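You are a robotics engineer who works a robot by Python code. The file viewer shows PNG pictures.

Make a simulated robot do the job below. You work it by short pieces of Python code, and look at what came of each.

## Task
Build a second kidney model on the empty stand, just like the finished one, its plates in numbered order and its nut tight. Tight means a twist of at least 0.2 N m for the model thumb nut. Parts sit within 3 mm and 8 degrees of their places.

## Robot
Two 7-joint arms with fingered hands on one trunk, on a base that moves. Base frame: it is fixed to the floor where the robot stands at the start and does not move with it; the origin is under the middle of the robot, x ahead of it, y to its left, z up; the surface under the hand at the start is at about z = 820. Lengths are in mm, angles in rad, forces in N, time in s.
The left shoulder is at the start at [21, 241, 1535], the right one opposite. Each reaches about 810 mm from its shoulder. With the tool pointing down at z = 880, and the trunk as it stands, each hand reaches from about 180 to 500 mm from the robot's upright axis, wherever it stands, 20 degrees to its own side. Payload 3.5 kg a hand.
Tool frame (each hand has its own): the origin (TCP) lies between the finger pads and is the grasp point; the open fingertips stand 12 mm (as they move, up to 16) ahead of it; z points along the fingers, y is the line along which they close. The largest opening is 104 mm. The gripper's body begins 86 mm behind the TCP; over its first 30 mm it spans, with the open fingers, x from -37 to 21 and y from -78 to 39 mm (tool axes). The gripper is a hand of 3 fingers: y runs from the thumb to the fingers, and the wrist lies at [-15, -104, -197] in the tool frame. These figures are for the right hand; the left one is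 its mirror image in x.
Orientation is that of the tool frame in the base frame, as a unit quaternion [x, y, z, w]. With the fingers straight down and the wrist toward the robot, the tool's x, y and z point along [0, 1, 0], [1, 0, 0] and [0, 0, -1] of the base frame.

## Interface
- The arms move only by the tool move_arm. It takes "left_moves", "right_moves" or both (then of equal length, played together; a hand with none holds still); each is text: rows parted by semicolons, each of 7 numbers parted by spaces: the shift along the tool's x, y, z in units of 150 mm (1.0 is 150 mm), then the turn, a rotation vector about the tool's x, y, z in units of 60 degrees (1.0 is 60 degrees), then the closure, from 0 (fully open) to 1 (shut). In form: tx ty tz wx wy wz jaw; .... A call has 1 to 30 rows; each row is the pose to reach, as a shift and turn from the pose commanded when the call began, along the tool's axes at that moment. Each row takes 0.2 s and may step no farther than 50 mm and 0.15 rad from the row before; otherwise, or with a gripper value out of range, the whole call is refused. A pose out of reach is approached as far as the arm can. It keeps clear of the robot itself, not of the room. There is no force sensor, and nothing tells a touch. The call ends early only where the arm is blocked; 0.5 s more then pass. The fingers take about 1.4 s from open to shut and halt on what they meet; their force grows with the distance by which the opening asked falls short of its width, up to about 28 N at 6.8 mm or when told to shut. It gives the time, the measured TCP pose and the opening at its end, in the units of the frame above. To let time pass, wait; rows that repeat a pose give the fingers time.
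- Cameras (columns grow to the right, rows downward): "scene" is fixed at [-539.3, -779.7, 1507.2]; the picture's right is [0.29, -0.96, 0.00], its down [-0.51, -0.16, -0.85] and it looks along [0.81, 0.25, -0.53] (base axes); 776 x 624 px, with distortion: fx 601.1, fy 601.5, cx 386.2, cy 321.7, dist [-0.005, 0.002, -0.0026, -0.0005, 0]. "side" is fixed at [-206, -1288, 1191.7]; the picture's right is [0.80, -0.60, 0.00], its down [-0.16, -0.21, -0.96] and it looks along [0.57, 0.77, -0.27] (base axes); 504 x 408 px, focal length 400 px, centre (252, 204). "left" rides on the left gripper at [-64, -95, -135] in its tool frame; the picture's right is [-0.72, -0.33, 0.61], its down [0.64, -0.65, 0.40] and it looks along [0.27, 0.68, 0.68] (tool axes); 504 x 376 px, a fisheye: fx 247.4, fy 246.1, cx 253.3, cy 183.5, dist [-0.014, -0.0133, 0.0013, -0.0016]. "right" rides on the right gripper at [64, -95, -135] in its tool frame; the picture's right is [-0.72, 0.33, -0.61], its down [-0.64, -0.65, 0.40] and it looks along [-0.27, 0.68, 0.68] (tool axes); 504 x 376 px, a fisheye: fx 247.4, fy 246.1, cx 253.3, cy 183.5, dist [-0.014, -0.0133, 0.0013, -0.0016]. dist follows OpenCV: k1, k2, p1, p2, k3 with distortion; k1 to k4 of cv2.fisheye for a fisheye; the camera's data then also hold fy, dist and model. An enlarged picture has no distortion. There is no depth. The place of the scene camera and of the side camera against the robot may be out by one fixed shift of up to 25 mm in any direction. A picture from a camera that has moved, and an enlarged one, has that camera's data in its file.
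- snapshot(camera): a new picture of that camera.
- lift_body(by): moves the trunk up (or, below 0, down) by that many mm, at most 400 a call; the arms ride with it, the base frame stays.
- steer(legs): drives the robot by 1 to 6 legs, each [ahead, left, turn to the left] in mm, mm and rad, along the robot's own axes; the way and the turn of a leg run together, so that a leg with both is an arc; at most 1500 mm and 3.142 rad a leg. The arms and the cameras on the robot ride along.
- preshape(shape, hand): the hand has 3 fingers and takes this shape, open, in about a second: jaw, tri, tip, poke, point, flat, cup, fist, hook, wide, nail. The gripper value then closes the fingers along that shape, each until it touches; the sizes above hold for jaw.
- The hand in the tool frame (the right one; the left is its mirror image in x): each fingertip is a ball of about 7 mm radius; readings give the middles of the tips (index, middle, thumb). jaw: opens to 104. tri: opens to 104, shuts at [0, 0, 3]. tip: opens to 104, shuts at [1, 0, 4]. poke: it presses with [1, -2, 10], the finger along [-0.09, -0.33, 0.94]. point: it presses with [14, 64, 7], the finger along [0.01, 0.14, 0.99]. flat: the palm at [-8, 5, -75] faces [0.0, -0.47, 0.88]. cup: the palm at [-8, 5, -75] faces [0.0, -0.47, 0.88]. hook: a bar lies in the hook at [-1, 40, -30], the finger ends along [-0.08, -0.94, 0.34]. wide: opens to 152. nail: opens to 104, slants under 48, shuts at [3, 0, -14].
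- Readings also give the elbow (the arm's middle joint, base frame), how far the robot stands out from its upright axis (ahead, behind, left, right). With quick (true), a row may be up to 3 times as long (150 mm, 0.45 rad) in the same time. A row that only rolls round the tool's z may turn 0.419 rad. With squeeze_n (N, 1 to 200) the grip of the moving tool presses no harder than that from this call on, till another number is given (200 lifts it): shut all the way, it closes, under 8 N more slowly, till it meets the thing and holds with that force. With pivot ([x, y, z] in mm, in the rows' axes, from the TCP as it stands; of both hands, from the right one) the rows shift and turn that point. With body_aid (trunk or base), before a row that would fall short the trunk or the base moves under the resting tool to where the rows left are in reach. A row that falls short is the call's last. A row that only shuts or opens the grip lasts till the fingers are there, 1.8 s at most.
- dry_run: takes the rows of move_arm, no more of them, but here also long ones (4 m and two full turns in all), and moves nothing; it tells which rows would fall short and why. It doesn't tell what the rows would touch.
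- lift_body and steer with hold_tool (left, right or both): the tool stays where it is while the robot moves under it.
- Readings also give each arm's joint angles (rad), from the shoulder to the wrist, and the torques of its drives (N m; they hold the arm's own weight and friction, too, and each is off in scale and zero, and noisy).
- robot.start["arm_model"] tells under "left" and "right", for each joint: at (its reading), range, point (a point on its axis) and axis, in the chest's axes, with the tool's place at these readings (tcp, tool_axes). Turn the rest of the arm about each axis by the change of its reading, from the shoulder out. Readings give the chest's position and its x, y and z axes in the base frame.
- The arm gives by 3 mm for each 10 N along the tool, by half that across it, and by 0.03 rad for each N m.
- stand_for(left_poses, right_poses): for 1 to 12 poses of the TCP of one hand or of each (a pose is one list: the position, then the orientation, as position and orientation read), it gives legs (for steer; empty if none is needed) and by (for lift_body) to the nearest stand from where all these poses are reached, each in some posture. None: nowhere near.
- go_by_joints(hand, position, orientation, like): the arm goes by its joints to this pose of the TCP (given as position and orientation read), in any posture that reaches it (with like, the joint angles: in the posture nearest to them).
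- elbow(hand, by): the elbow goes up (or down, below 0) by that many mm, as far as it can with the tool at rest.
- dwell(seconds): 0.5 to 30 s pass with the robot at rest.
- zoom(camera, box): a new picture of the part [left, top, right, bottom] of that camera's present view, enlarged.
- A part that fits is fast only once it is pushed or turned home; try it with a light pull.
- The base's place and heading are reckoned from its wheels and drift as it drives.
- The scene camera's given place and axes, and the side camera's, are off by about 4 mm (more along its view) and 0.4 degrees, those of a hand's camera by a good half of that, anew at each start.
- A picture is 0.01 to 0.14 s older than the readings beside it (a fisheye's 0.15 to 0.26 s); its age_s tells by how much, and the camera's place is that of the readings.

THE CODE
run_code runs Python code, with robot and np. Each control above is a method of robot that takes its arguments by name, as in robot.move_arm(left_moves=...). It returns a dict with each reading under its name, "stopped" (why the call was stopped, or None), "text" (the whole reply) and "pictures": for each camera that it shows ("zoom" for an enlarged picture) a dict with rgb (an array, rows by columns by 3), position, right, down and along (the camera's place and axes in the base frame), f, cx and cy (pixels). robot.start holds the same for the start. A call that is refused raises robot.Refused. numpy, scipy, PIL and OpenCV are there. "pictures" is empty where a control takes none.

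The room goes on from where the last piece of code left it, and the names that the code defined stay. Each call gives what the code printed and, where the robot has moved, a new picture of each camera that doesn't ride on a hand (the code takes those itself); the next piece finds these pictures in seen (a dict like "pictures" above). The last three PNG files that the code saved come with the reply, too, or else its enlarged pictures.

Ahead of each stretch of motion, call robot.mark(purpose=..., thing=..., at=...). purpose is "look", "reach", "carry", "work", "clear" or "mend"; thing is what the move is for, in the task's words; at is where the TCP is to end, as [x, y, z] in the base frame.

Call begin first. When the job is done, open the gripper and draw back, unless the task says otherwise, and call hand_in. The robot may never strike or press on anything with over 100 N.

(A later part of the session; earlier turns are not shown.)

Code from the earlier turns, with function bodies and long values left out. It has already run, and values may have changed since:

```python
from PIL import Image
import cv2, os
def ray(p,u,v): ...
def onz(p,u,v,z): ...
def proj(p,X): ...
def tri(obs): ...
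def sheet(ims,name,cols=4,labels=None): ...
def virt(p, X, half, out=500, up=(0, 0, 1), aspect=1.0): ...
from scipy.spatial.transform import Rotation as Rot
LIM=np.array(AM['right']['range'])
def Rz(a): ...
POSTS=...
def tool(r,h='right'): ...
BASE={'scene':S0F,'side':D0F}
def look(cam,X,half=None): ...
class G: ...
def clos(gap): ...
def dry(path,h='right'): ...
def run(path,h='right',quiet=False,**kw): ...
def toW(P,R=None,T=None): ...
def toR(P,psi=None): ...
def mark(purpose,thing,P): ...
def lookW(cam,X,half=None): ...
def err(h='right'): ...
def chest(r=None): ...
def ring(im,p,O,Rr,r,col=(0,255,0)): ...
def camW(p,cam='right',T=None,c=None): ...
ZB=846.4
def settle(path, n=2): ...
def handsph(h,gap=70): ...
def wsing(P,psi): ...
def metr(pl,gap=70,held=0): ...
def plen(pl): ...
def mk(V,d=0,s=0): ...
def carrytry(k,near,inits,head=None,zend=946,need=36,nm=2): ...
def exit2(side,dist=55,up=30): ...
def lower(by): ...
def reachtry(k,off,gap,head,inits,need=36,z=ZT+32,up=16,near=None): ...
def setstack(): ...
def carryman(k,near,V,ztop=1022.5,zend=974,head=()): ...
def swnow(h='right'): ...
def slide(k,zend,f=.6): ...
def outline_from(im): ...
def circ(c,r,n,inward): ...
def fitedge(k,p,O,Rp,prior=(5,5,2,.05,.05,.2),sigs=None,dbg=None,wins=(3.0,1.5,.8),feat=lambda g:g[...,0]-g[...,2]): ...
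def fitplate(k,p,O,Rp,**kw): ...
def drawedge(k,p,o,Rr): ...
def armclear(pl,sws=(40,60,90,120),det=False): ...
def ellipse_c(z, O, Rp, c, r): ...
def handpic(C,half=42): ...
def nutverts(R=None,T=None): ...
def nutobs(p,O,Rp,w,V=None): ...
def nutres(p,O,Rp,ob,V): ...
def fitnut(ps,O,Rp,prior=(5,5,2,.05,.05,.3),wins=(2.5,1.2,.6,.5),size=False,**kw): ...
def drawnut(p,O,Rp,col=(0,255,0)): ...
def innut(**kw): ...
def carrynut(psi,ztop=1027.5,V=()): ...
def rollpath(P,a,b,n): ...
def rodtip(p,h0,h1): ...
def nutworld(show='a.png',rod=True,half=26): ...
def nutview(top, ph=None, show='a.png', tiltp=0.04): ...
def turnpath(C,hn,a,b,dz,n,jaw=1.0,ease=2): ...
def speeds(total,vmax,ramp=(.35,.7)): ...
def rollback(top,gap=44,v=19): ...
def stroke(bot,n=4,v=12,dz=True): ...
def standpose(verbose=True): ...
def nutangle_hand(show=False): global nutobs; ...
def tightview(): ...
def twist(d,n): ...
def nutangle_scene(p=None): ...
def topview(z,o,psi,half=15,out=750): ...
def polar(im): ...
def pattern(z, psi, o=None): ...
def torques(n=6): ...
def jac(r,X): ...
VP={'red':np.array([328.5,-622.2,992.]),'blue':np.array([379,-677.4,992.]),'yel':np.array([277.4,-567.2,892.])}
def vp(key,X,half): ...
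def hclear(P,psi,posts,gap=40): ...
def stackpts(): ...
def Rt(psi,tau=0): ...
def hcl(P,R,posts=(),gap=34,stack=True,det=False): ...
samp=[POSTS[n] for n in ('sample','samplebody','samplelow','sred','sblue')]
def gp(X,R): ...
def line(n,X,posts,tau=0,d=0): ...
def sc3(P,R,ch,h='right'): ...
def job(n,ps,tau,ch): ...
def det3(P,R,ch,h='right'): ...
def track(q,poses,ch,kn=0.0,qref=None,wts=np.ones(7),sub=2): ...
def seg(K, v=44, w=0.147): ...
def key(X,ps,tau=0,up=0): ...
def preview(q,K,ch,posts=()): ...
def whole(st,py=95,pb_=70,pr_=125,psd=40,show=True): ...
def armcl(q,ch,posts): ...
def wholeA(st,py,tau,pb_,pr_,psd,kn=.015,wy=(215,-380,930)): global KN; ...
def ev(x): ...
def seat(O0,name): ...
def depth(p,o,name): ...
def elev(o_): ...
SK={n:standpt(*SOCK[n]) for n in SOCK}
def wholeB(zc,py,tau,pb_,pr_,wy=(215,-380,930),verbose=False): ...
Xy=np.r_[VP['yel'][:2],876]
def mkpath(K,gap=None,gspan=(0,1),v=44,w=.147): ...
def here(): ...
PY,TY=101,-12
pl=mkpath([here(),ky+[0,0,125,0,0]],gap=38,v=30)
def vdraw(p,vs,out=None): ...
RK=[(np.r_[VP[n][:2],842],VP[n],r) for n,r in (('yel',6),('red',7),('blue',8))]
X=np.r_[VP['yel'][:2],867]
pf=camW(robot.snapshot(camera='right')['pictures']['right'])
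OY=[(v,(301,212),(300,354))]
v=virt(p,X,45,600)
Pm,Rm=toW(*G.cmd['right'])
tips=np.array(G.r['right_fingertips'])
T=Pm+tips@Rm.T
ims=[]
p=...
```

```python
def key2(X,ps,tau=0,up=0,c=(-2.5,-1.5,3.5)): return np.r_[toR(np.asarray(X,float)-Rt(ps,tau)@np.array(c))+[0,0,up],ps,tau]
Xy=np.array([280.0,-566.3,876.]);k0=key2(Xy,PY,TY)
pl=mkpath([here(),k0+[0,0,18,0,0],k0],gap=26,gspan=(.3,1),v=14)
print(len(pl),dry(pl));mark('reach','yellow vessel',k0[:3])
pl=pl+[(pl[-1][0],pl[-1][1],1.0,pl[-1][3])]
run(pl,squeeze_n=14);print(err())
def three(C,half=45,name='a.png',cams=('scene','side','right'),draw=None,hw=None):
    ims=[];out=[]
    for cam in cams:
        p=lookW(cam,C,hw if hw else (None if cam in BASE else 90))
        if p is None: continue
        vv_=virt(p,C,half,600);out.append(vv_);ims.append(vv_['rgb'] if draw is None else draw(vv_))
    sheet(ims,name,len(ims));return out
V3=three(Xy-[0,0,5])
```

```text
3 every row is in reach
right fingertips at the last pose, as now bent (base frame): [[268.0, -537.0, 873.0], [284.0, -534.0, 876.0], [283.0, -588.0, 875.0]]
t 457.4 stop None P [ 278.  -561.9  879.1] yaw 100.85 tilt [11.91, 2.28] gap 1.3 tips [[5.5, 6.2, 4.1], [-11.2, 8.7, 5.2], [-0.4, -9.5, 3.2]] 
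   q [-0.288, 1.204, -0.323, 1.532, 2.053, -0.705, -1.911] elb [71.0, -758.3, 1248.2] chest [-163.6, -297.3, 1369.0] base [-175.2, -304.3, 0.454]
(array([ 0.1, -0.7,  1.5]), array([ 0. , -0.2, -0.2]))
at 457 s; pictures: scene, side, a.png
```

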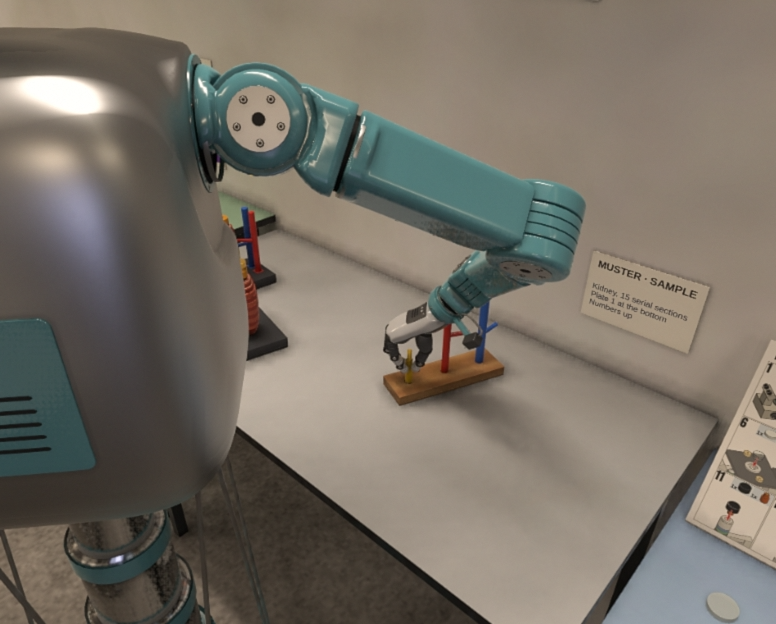

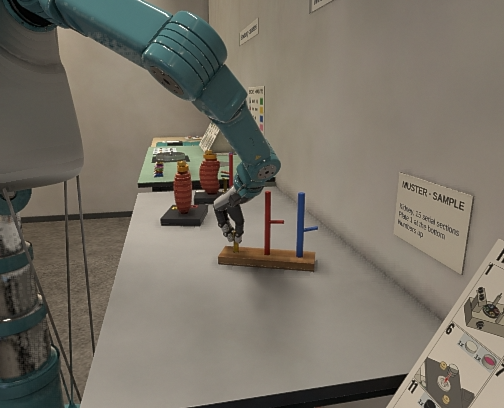

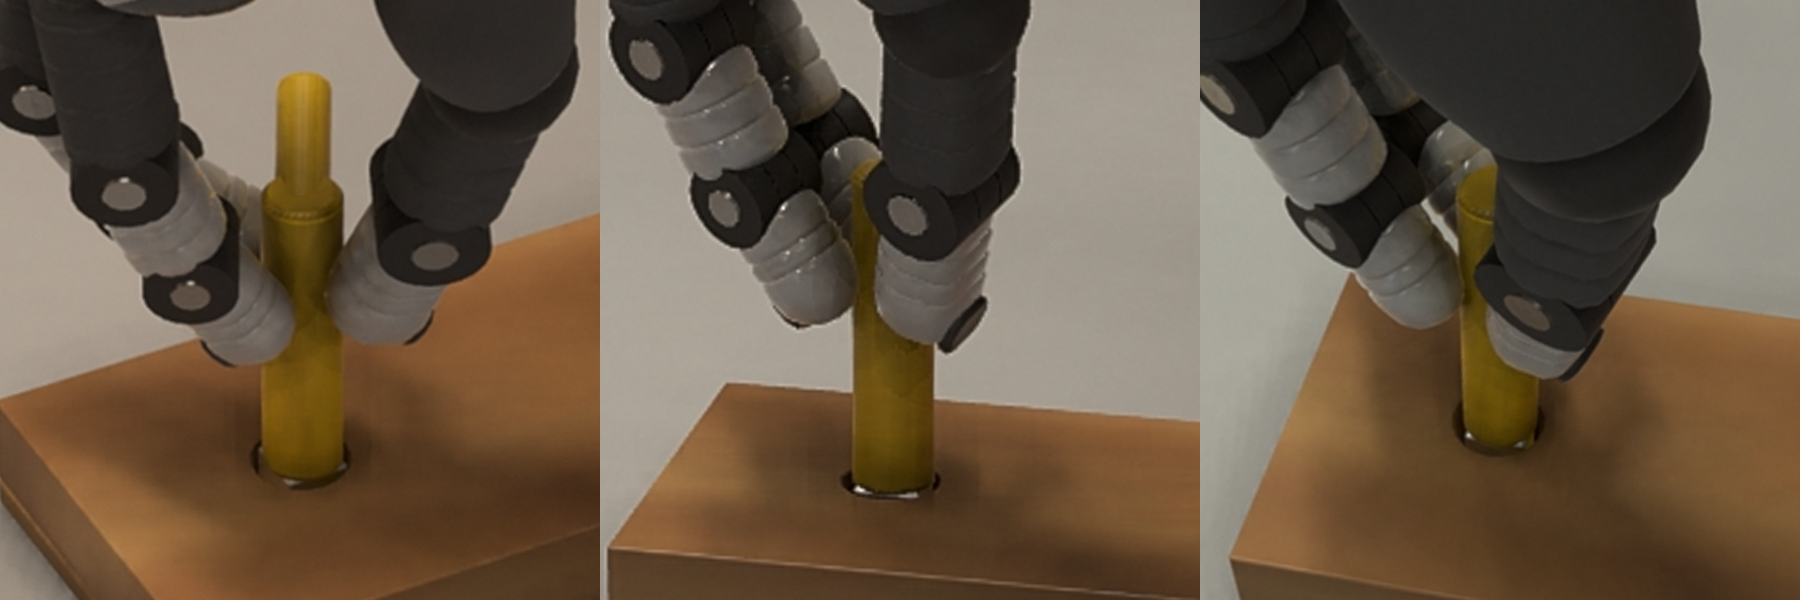

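```python
pl=mkpath([here(),here()+[0,0,12,0,0],here()+[0,0,40,0,0]],v=11)
print(len(pl),dry(pl));mark('carry','yellow vessel',key2(np.r_[SK['yel'][:2],880],PY-83,TY)[:3])
run(settle(pl,1));print(err())
V3=three(Xy+[0,0,22],half=45)
```

```text
5 every row is in reach
right fingertips at the last pose, as now bent (base frame): [[271.0, -557.0, 913.0], [288.0, -550.0, 915.0], [280.0, -571.0, 915.0]]
t 458.9 stop None P [ 278.6 -562.1  916.9] yaw 100.73 tilt [11.92, 2.26] gap 1.1 tips [[5.3, 5.7, 4.1], [-10.4, 10.0, 5.1], [-0.3, -9.2, 2.8]] 
   q [-0.449, 1.347, -0.204, 1.663, 2.149, -0.646, -1.876] elb [82.2, -770.4, 1289.6] chest [-163.7, -297.3, 1369.0] base [-175.2, -304.3, 0.454]
(array([ 0.7, -0.9, -0.7]), array([ 0. , -0.2, -0.3]))
at 459 s; pictures: scene, side, a.png
```

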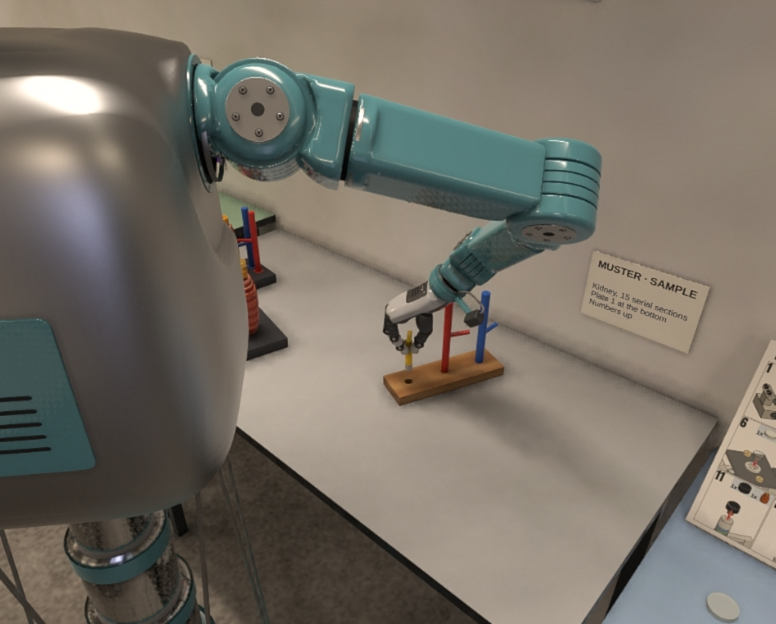

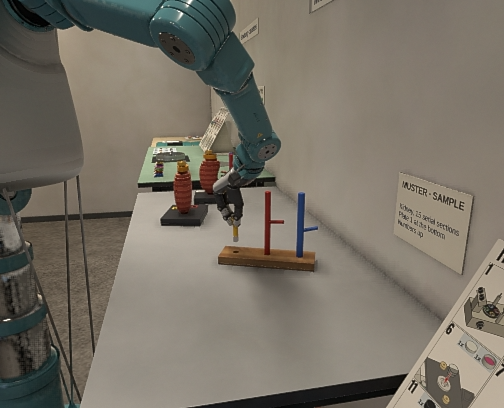

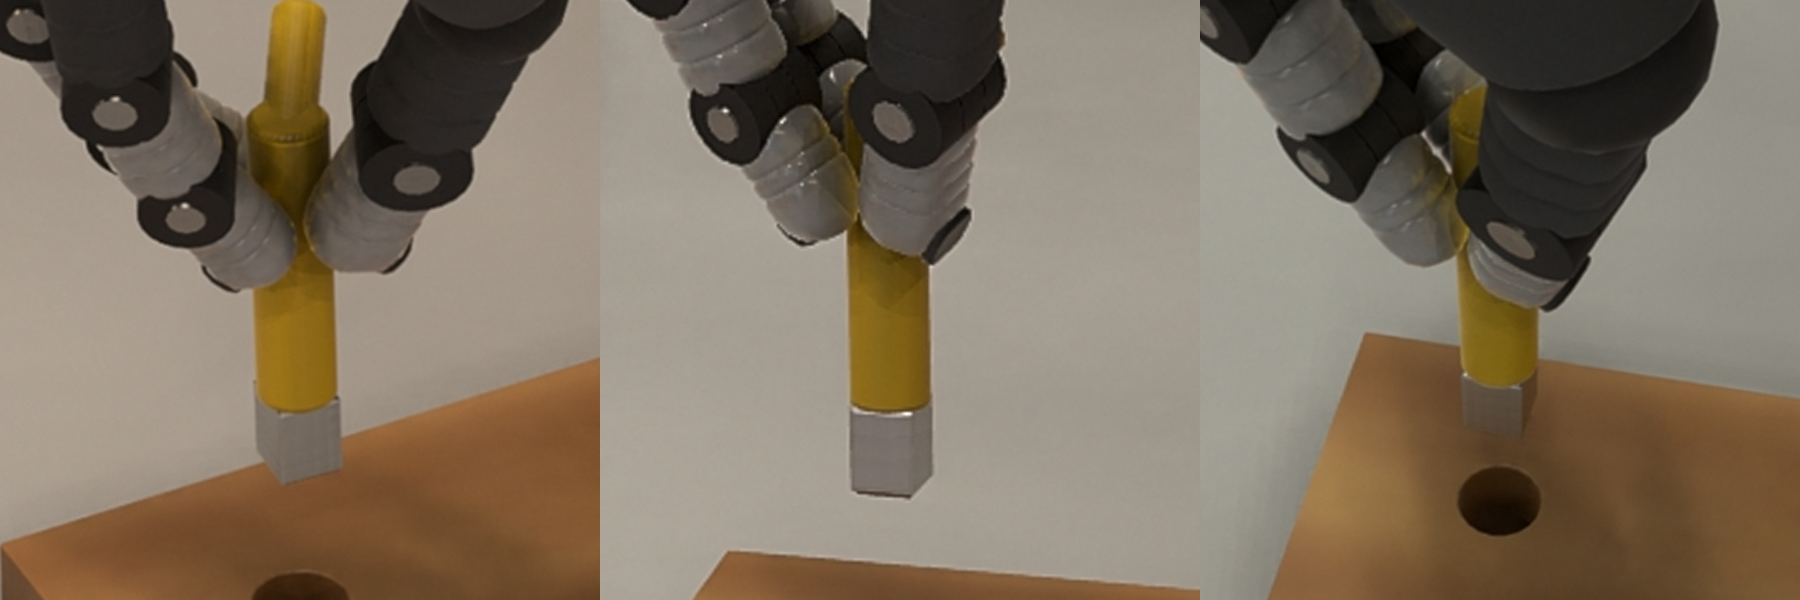

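```python
C=np.array([279,-566,876.]);V3=three(C,half=16,hw=42)
V3b=three(C+[0,0,30],half=42,hw=None,name='b.png')
```

```text
at 459 s; pictures: a.png, b.png
```

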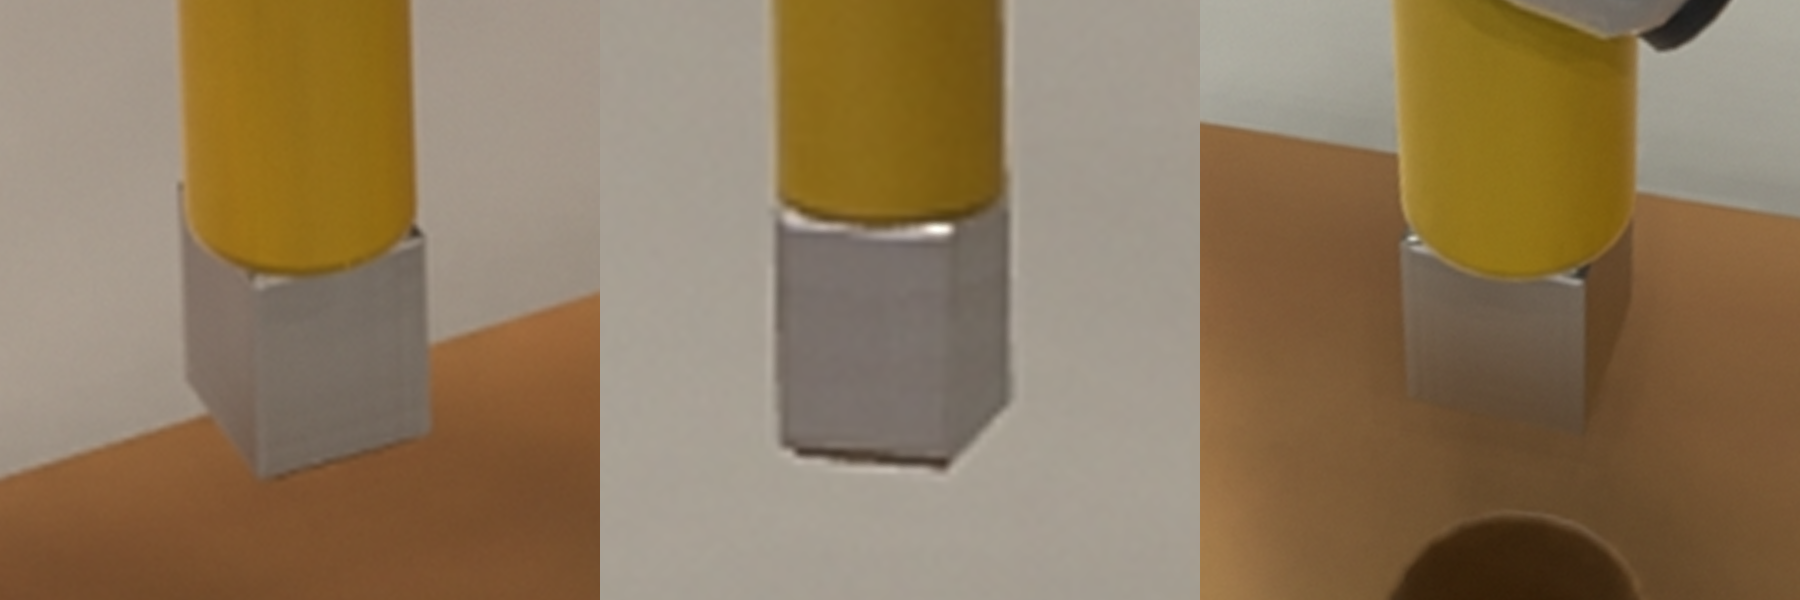

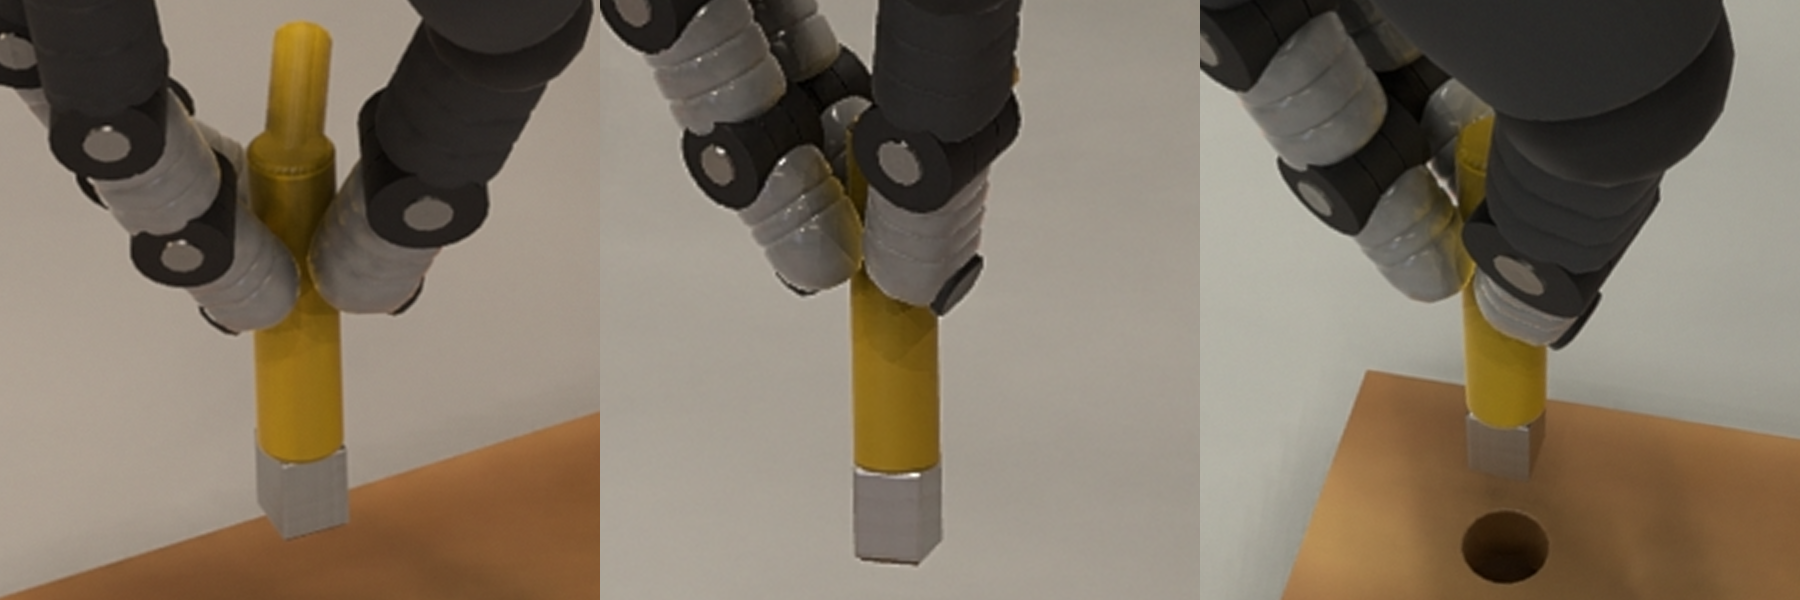

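```python
from scipy.optimize import least_squares
from scipy.ndimage import map_coordinates,gaussian_filter
def cscore(im,name):
    f=gaussian_filter(im.astype(np.float32),(1,1,0))+4;s=f.sum(-1)
    return {'yel':(f[...,0]+f[...,1]-2*f[...,2])/s,'red':(2*f[...,0]-f[...,1]-f[...,2])/s,'blue':(2*f[...,2]-f[...,0]-f[...,1])/s}[name]
def silpts(p,O,R,r,zs,name,sides=(-1,1),srch=2.5):
    # outline points of the stem: returns (side, ray direction)
    sc=cscore(p['rgb'],name);o=np.array(p['position']);out=[]
    for sd in sides:
        for z in zs:
            A=O+R[:,2]*z;n=np.cross(A-o,R[:,2]);n/=np.linalg.norm(n);t=np.linspace(r-srch,r+srch,61);uv=proj(p,A+sd*t[:,None]*n)
            if uv.min()<2 or uv[:,0].max()>sc.shape[1]-3 or uv[:,1].max()>sc.shape[0]-3: continue
            pr=map_coordinates(sc,[uv[:,1],uv[:,0]],order=1);g=-np.gradient(pr);i=int(g.argmax())
            if pr[:8].mean()-pr[-8:].mean()<.15 or i<4 or i>56: continue
            w=np.clip(g[i-4:i+5],0,None);u=(uv[i-4:i+5]*w[:,None]).sum(0)/w.sum();out.append((sd,u))
    return out
def silres(p,O,R,r,pts):
    o=np.array(p['position']);res=[]
    for sd,u in pts:
        d=ray(p,*u)[1];n=np.cross(d,R[:,2]);n/=np.linalg.norm(n);res.append((o-O)@n-sd*r)
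    return res
def corner(k,top,s,L): a=np.radians(45+90*k);return np.array([s/np.sqrt(2)*np.cos(a),s/np.sqrt(2)*np.sin(a),0 if top else -L])
def drawv(p,O,R,r,H,s=10,L=12,col=(0,255,0)):
    im=p['rgb'].copy();ring(im,p,O,R,r,col);ring(im,p,O+R[:,2]*H,R,r,col)
    for k in range(4):
        for a,b in ((corner(k,1,s,L),corner(k,0,s,L)),(corner(k,0,s,L),corner(k+1,0,s,L)),(corner(k,1,s,L),corner(k+1,1,s,L))):
            u=(proj(p,O+np.array([a,b])@R.T)*16).astype(int);cv2.line(im,tuple(u[0]),tuple(u[1]),col,1,cv2.LINE_AA,4)
    return im
def vfit(views,O0,R0,r,free_sl=True,s=10,L=12):
    # views: (fine picture, corner picks [(top,u,v)], coarse picture, outline pts); each camera gets its own small shift
    asg=[]
    for pf_,pk,pc,sp in views:
        c=np.array([[proj(pf_,O0+R0@corner(k,t,s,L)) for k in range(4)] for t in (0,1)]);off=np.zeros(2)
        for it in range(3):
            ks=[int(np.linalg.norm(c[t]+off-[u,w],axis=1).argmin()) for t,u,w in pk]
            if pk: off=np.mean([[u,w]-c[t][k] for (t,u,w),k in zip(pk,ks)],0)
        asg.append(ks)
    def f(x):
        R=Rot.from_rotvec(x[3:6]).as_matrix()@R0;o=[]
        for i,(pf_,pk,pc,sp) in enumerate(views):
            O=O0+x[:3]+x[9+3*i:12+3*i];sc=np.linalg.norm(O-pf_['position'])/pf_['f']
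            for (t,u,w),k in zip(pk,asg[i]): o+=list((proj(pf_,O+R@corner(k,t,s+x[6],L+x[7]))-[u,w])*sc/.12)
            o+=[e/.15 for e in silres(pc,O,R,r+x[8],sp)]
            o+=list(x[9+3*i:12+3*i]/(1.2 if i<len(views)-1 else .01))
        return np.r_[o,x[6:9]/(1 if free_sl else .01)]
    q=least_squares(f,np.zeros(9+3*len(views)),loss='soft_l1');x=q.x;sd=np.sqrt(np.diag(np.linalg.inv(q.jac.T@q.jac)))
    R=Rot.from_rotvec(x[3:6]).as_matrix()@R0
    print('O',O0+x[:3],'tilt',np.degrees(R[:2,2]).round(2).tolist(),'az %.1f'%np.degrees(np.arctan2(R[1,0],R[0,0])),'s,L,r',(x[6:9]+[s,L,r]).round(2).tolist(),'sd',sd[:3].round(2).tolist(),np.degrees(sd[3:6]).round(2).tolist(),'rms %.2f'%np.sqrt((q.fun**2).mean()),x[9:].round(1).tolist())
    return O0+x[:3],R,x[9:].reshape(-1,3),x[6:9]+[s,L,r]
O0=np.array([280,-566,881.]);R0=Rz(np.radians(-50))
PK=[[(1,179,183),(1,258,287),(1,425,235),(0,187,380),(0,263,482),(0,431,432)],[(1,178,222),(1,351,235),(1,408,200),(0,181,443),(0,349,457),(0,414,398)],[(1,201,242),(1,384,283),(0,209,393),(0,385,435)]]
SP=[silpts(V3b[0],O0,np.eye(3),6,np.r_[3:16:2,44:49:1],'yel'),silpts(V3b[1],O0,np.eye(3),6,np.r_[3:20:2],'yel'),silpts(V3b[2],O0,np.eye(3),6,np.r_[3:18:2],'yel')]
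Ov,Rv,offs,slr=vfit([(V3[i],PK[i],V3b[i],SP[i]) for i in range(3)],O0,R0,6)
sheet([drawv(V3[i],Ov+offs[i],Rv,slr[2],50,*slr[:2]) for i in range(3)]+[drawv(V3b[i],Ov+offs[i],Rv,slr[2],50,*slr[:2]) for i in range(3)],'a.png',3)
```

```text
O [ 281.5 -564.1  881.2] tilt [-0.16, 1.72] az -51.5 s,L,r [9.93, 12.61, 5.87] sd [0.51, 0.73, 1.09] [0.13, 0.27, 0.52] rms 1.25 [-0.8, -1.5, -0.9, -1.1, 1.0, -0.6, 0.0, 0.0, 0.0]
at 459 s; pictures: a.png
```

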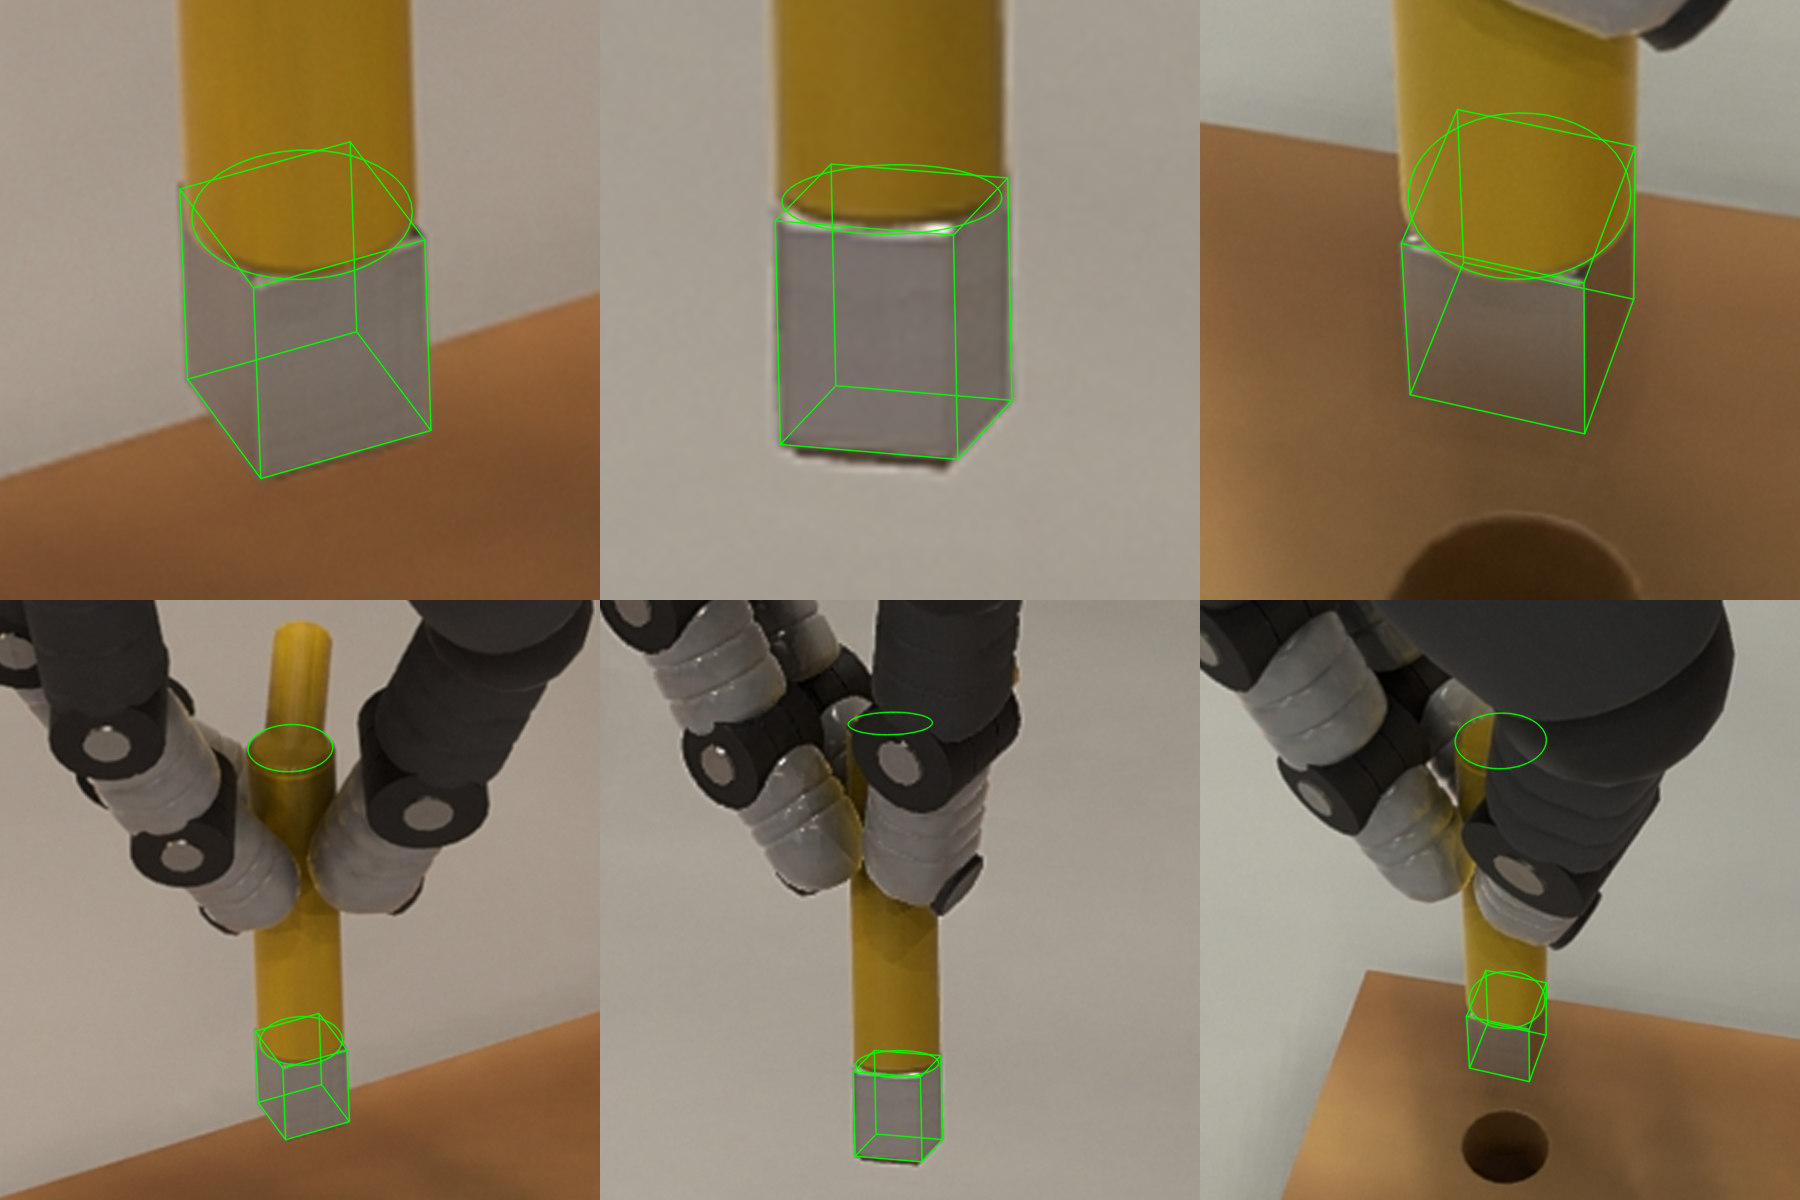

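```python
Pw,Rw=toW(*G.cmd['right']);G.vo=Rw.T@(Ov-Pw);G.vR=Rw.T@Rv
print('in tool',G.vo,'axis at tips',G.vo+G.vR[:,2]*(4-G.vo[2])/G.vR[2,2])
def vpose(O,az,tilt=(0,0)):
    # command pose that puts the held vessel's shoulder at O (world), upright, peg azimuth az
    Rv_=Rot.from_rotvec(np.radians([tilt[0],tilt[1],0])).as_matrix()@Rz(np.radians(az));Rw=Rv_@G.vR.T;Pw=np.asarray(O,float)-Rw@G.vo
    return toR(Pw),Rz(-G.T[3])@Rw
def decomp(R,ps0):
    # R = Rt(psi,tau) @ Rx(rho)
    q=least_squares(lambda x:Rot.from_matrix((Rt(x[0],x[1])@Rot.from_rotvec([np.radians(x[2]),0,0]).as_matrix()).T@R).as_rotvec(),[ps0,0,0]);return q.x
def Rk(f): return Rt(f[3],f[4])@Rot.from_rotvec([np.radians(f[5]),0,0]).as_matrix()
def here6(): return np.r_[G.cmd['right'][0],decomp(G.cmd['right'][1],G.psi['right'])]
def k6(P,R,ps0): return np.r_[P,decomp(R,ps0)]
def path6(K,gap=None,gspan=(0,1),v=44,w=.147):
    F=seg(K,v,w);j0=G.jaw['right'];j1=j0 if gap is None else clos(gap);n=len(F);out=[]
    for i,f in enumerate(F):
        s=np.clip(((i+1)/n-gspan[0])/(gspan[1]-gspan[0]),0,1);out.append((f[:3].copy(),Rk(f),j0+(j1-j0)*s,f[3]))
    return out
def check(pl,posts=(),gap=20,every=1):
    ch=chest();tr=track(G.r['right_joint angles'],[p[:2] for p in pl],ch,.015)
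    for p,(q,e) in list(zip(pl,tr))[::every]:
        print(p[0].round(0),'psi %.0f'%p[3],'err %.0f'%e,'lim %.2f'%np.minimum(q-LIM[:,0],LIM[:,1]-q).min(),'arm',np.round(armcl(q,ch,list(posts)+samp)),'hand %.0f'%hcl(*toW(p[0],p[1]),list(posts)+samp,gap),q.round(2).tolist())
    print(dry(pl))
AZ=G.phi-180
kS=k6(*vpose(np.r_[SK['yel'][:2]-[1.5,.5],ZB+13.6+9],AZ),23);print(kS,here6())
h0=here6()
K=[h0,np.r_[255,-500,928,92,-12,0],np.r_[222,-370,932,68,-12,.5],np.r_[240,-190,932,38,-12,1],kS+[-12,0,18,1,0,0],kS]
pl=path6(K,v=40);check(pl,[POSTS['red'],POSTS['blue']])
```

```text
in tool [ 2.9  0.4 37.9] axis at tips [-4.4  1.4  4. ]
[ 322.4 -138.4  905.4   23.   -12.2   -1.8] [ 277.9 -561.2  917.6  101.   -12.     0. ]
[ 266. -531.  924.] psi 97 err 0 lim 0.72 arm [100. 236.] hand 56 [-0.44, 1.39, -0.27, 1.8, 2.04, -0.49, -1.66]
[ 255. -501.  928.] psi 92 err 0 lim 0.59 arm [113. 237.] hand 84 [-0.31, 1.41, -0.43, 1.92, 1.76, -0.36, -1.28]
[ 245. -470.  930.] psi 87 err 0 lim 0.49 arm [131. 233.] hand 113 [-0.21, 1.36, -0.53, 2.02, 1.2, -0.35, -0.67]
[ 234. -438.  931.] psi 81 err 0 lim 0.40 arm [157. 206.] hand 143 [-0.25, 1.22, -0.44, 2.11, 0.81, -0.51, -0.28]
[ 226. -406.  932.] psi 75 err 0 lim 0.34 arm [186. 171.] hand 150 [-0.23, 1.03, -0.41, 2.17, 0.59, -0.72, -0.11]
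[ 222. -374.  932.] psi 69 err 0 lim 0.32 arm [212. 142.] hand 124 [-0.18, 0.86, -0.43, 2.2, 0.42, -0.9, -0.02]
[ 222. -341.  932.] psi 63 err 0 lim 0.33 arm [228. 119.] hand 97 [-0.11, 0.69, -0.48, 2.18, 0.28, -1.05, 0.06]
[ 224. -306.  932.] psi 58 err 0 lim 0.37 arm [209.  95.] hand 70 [-0.03, 0.53, -0.53, 2.14, 0.14, -1.17, 0.12]
[ 227. -270.  932.] psi 52 err 0 lim 0.45 arm [188.  72.] hand 47 [0.04, 0.38, -0.58, 2.07, 0.0, -1.26, 0.19]
[ 231. -237.  932.] psi 47 err 0 lim 0.54 arm [172.  46.] hand 34 [0.1, 0.25, -0.62, 1.97, -0.12, -1.32, 0.25]
[ 236. -207.  932.] psi 41 err 0 lim 0.54 arm [161.  23.] hand 30 [0.16, 0.13, -0.64, 1.87, -0.22, -1.36, 0.32]
[ 244. -182.  932.] psi 36 err 0 lim 0.44 arm [155.   5.] hand 31 [0.21, 0.03, -0.64, 1.75, -0.31, -1.38, 0.4]
[ 270. -156.  930.] psi 30 err 0 lim 0.35 arm [139.  -4.] hand 27 [0.3, -0.05, -0.62, 1.57, -0.39, -1.35, 0.49]
[ 302. -140.  926.] psi 25 err 0 lim 0.29 arm [120.  -2.] hand 29 [0.39, -0.11, -0.59, 1.39, -0.43, -1.3, 0.58]
[ 322. -138.  905.] psi 23 err 0 lim 0.28 arm [95.  5.] hand 31 [0.45, -0.13, -0.57, 1.23, -0.45, -1.21, 0.63]
every row is in reach
right fingertips at the last pose, as now bent (base frame): [[329.0, -133.0, 901.0], [339.0, -146.0, 904.0], [317.0, -143.0, 903.0]]
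at 459 s; pictures: scene, side
```

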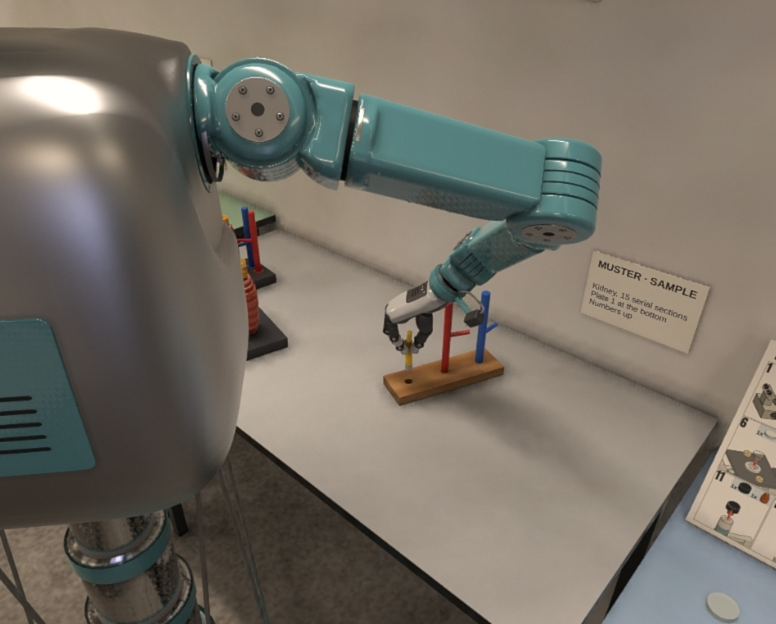

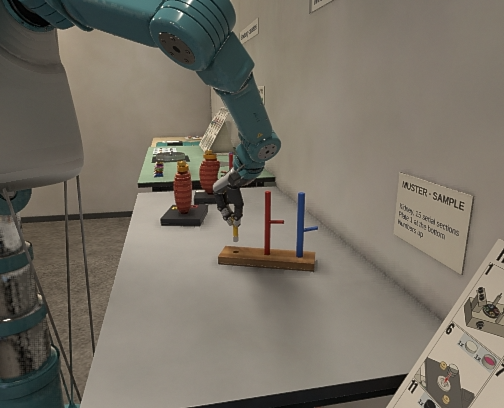

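```python
K=[h0,np.r_[255,-500,928,92,-12,0],np.r_[220,-370,932,68,-12,-.5],np.r_[238,-186,932,39,-12,-1.2],kS+[-14,2,18,1,0,0],kS]
pl=path6(K,v=36);t=dry(pl);print(len(pl),t);assert t.startswith('every')
run(settle(pl,1));print(err(),swnow())
C=np.r_[SK['yel'][:2],ZB+12];V3=three(C,half=40,cams=('scene','side','right','left'))
```

```text
16 every row is in reach
right fingertips at the last pose, as now bent (base frame): [[329.0, -133.0, 901.0], [339.0, -146.0, 904.0], [317.0, -143.0, 903.0]]
t 463.0 stop None P [ 324.1 -139.6  907.2] yaw 23.12 tilt [6.6, -10.67] gap 2.1 tips [[5.6, 5.0, 2.7], [-10.7, 8.8, 3.8], [-0.3, -9.2, 2.8]] 
   q [0.541, -0.016, -0.775, 1.22, -0.293, -1.262, 0.794] elb [95.3, -415.4, 1117.3] chest [-163.2, -297.1, 1370.6] base [-175.2, -304.3, 0.454]
(array([ 1.7, -1.2,  1.8]), array([-0.2, -0.3, -0.3])) 24.471191635471776
at 463 s; pictures: scene, side
```

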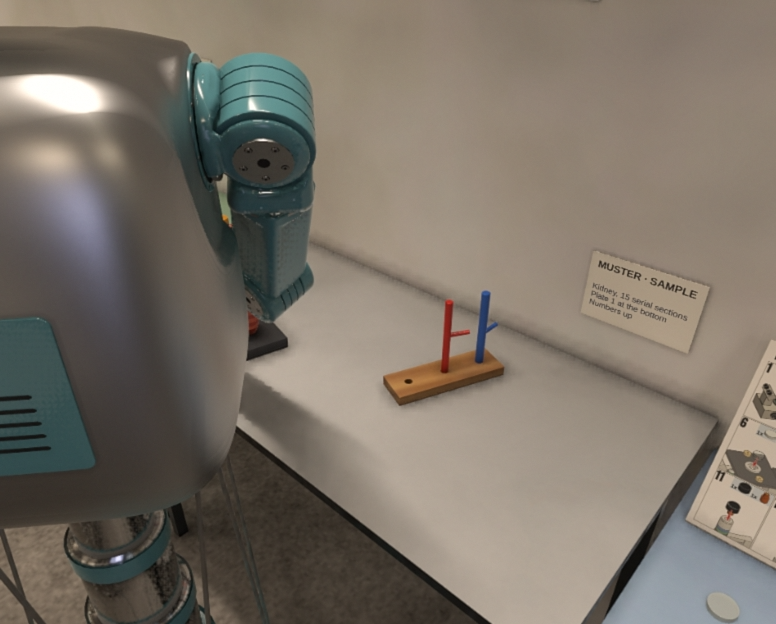

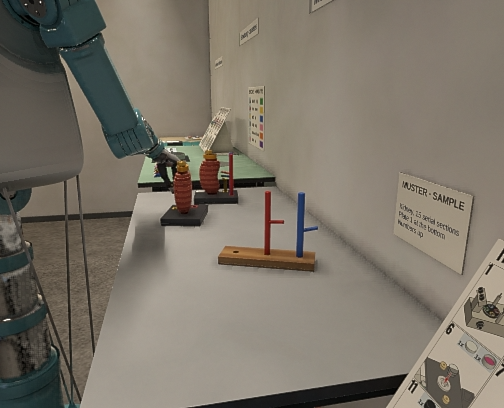

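```python
print(len(V3))
sheet([x['rgb'] for x in V3],'c.png',2)
```

```text
4
at 463 s; pictures: c.png
```

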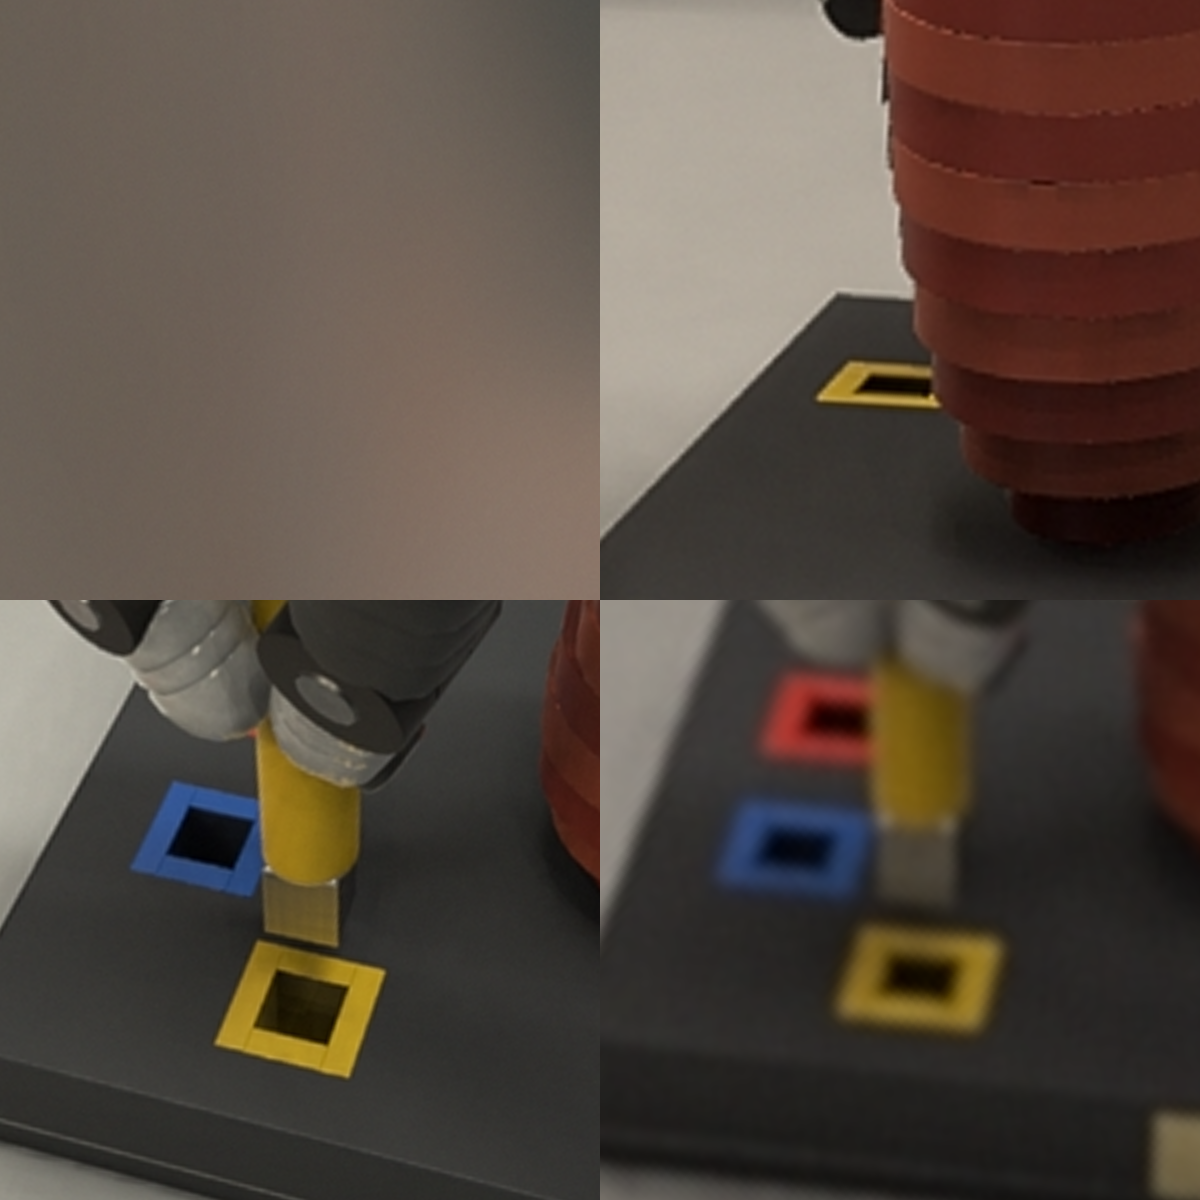

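```python
Pw,Rw=toW(*G.cmd['right']);Op=Pw+Rw@G.vo;Rp=Rw@G.vR
C=np.r_[SK['yel'][:2],ZB+12]
pz=lookW('right',C,42);vF=virt(pz,C,20,1000)
pz2=lookW('right',C+[0,0,25],70);vC=virt(pz2,C+[0,0,25],45,1000)
def sq(im,p,S,s,col=(0,255,255),az=None):
    a=np.radians(G.phi if az is None else az);q=proj(p,np.array([S+Rz(a)@corner(k,1,s,0) for k in range(4)]));cv2.polylines(im,[(q*16).astype(np.int32)],True,col,1,cv2.LINE_AA,4);return im
Image.fromarray(np.hstack([vF['rgb'],sq(drawv(vC,Op,Rp,6,50,10,12.6),vC,SK['yel'],10.5)])).save('d.png')
```

```text
at 463 s; pictures: d.png
```

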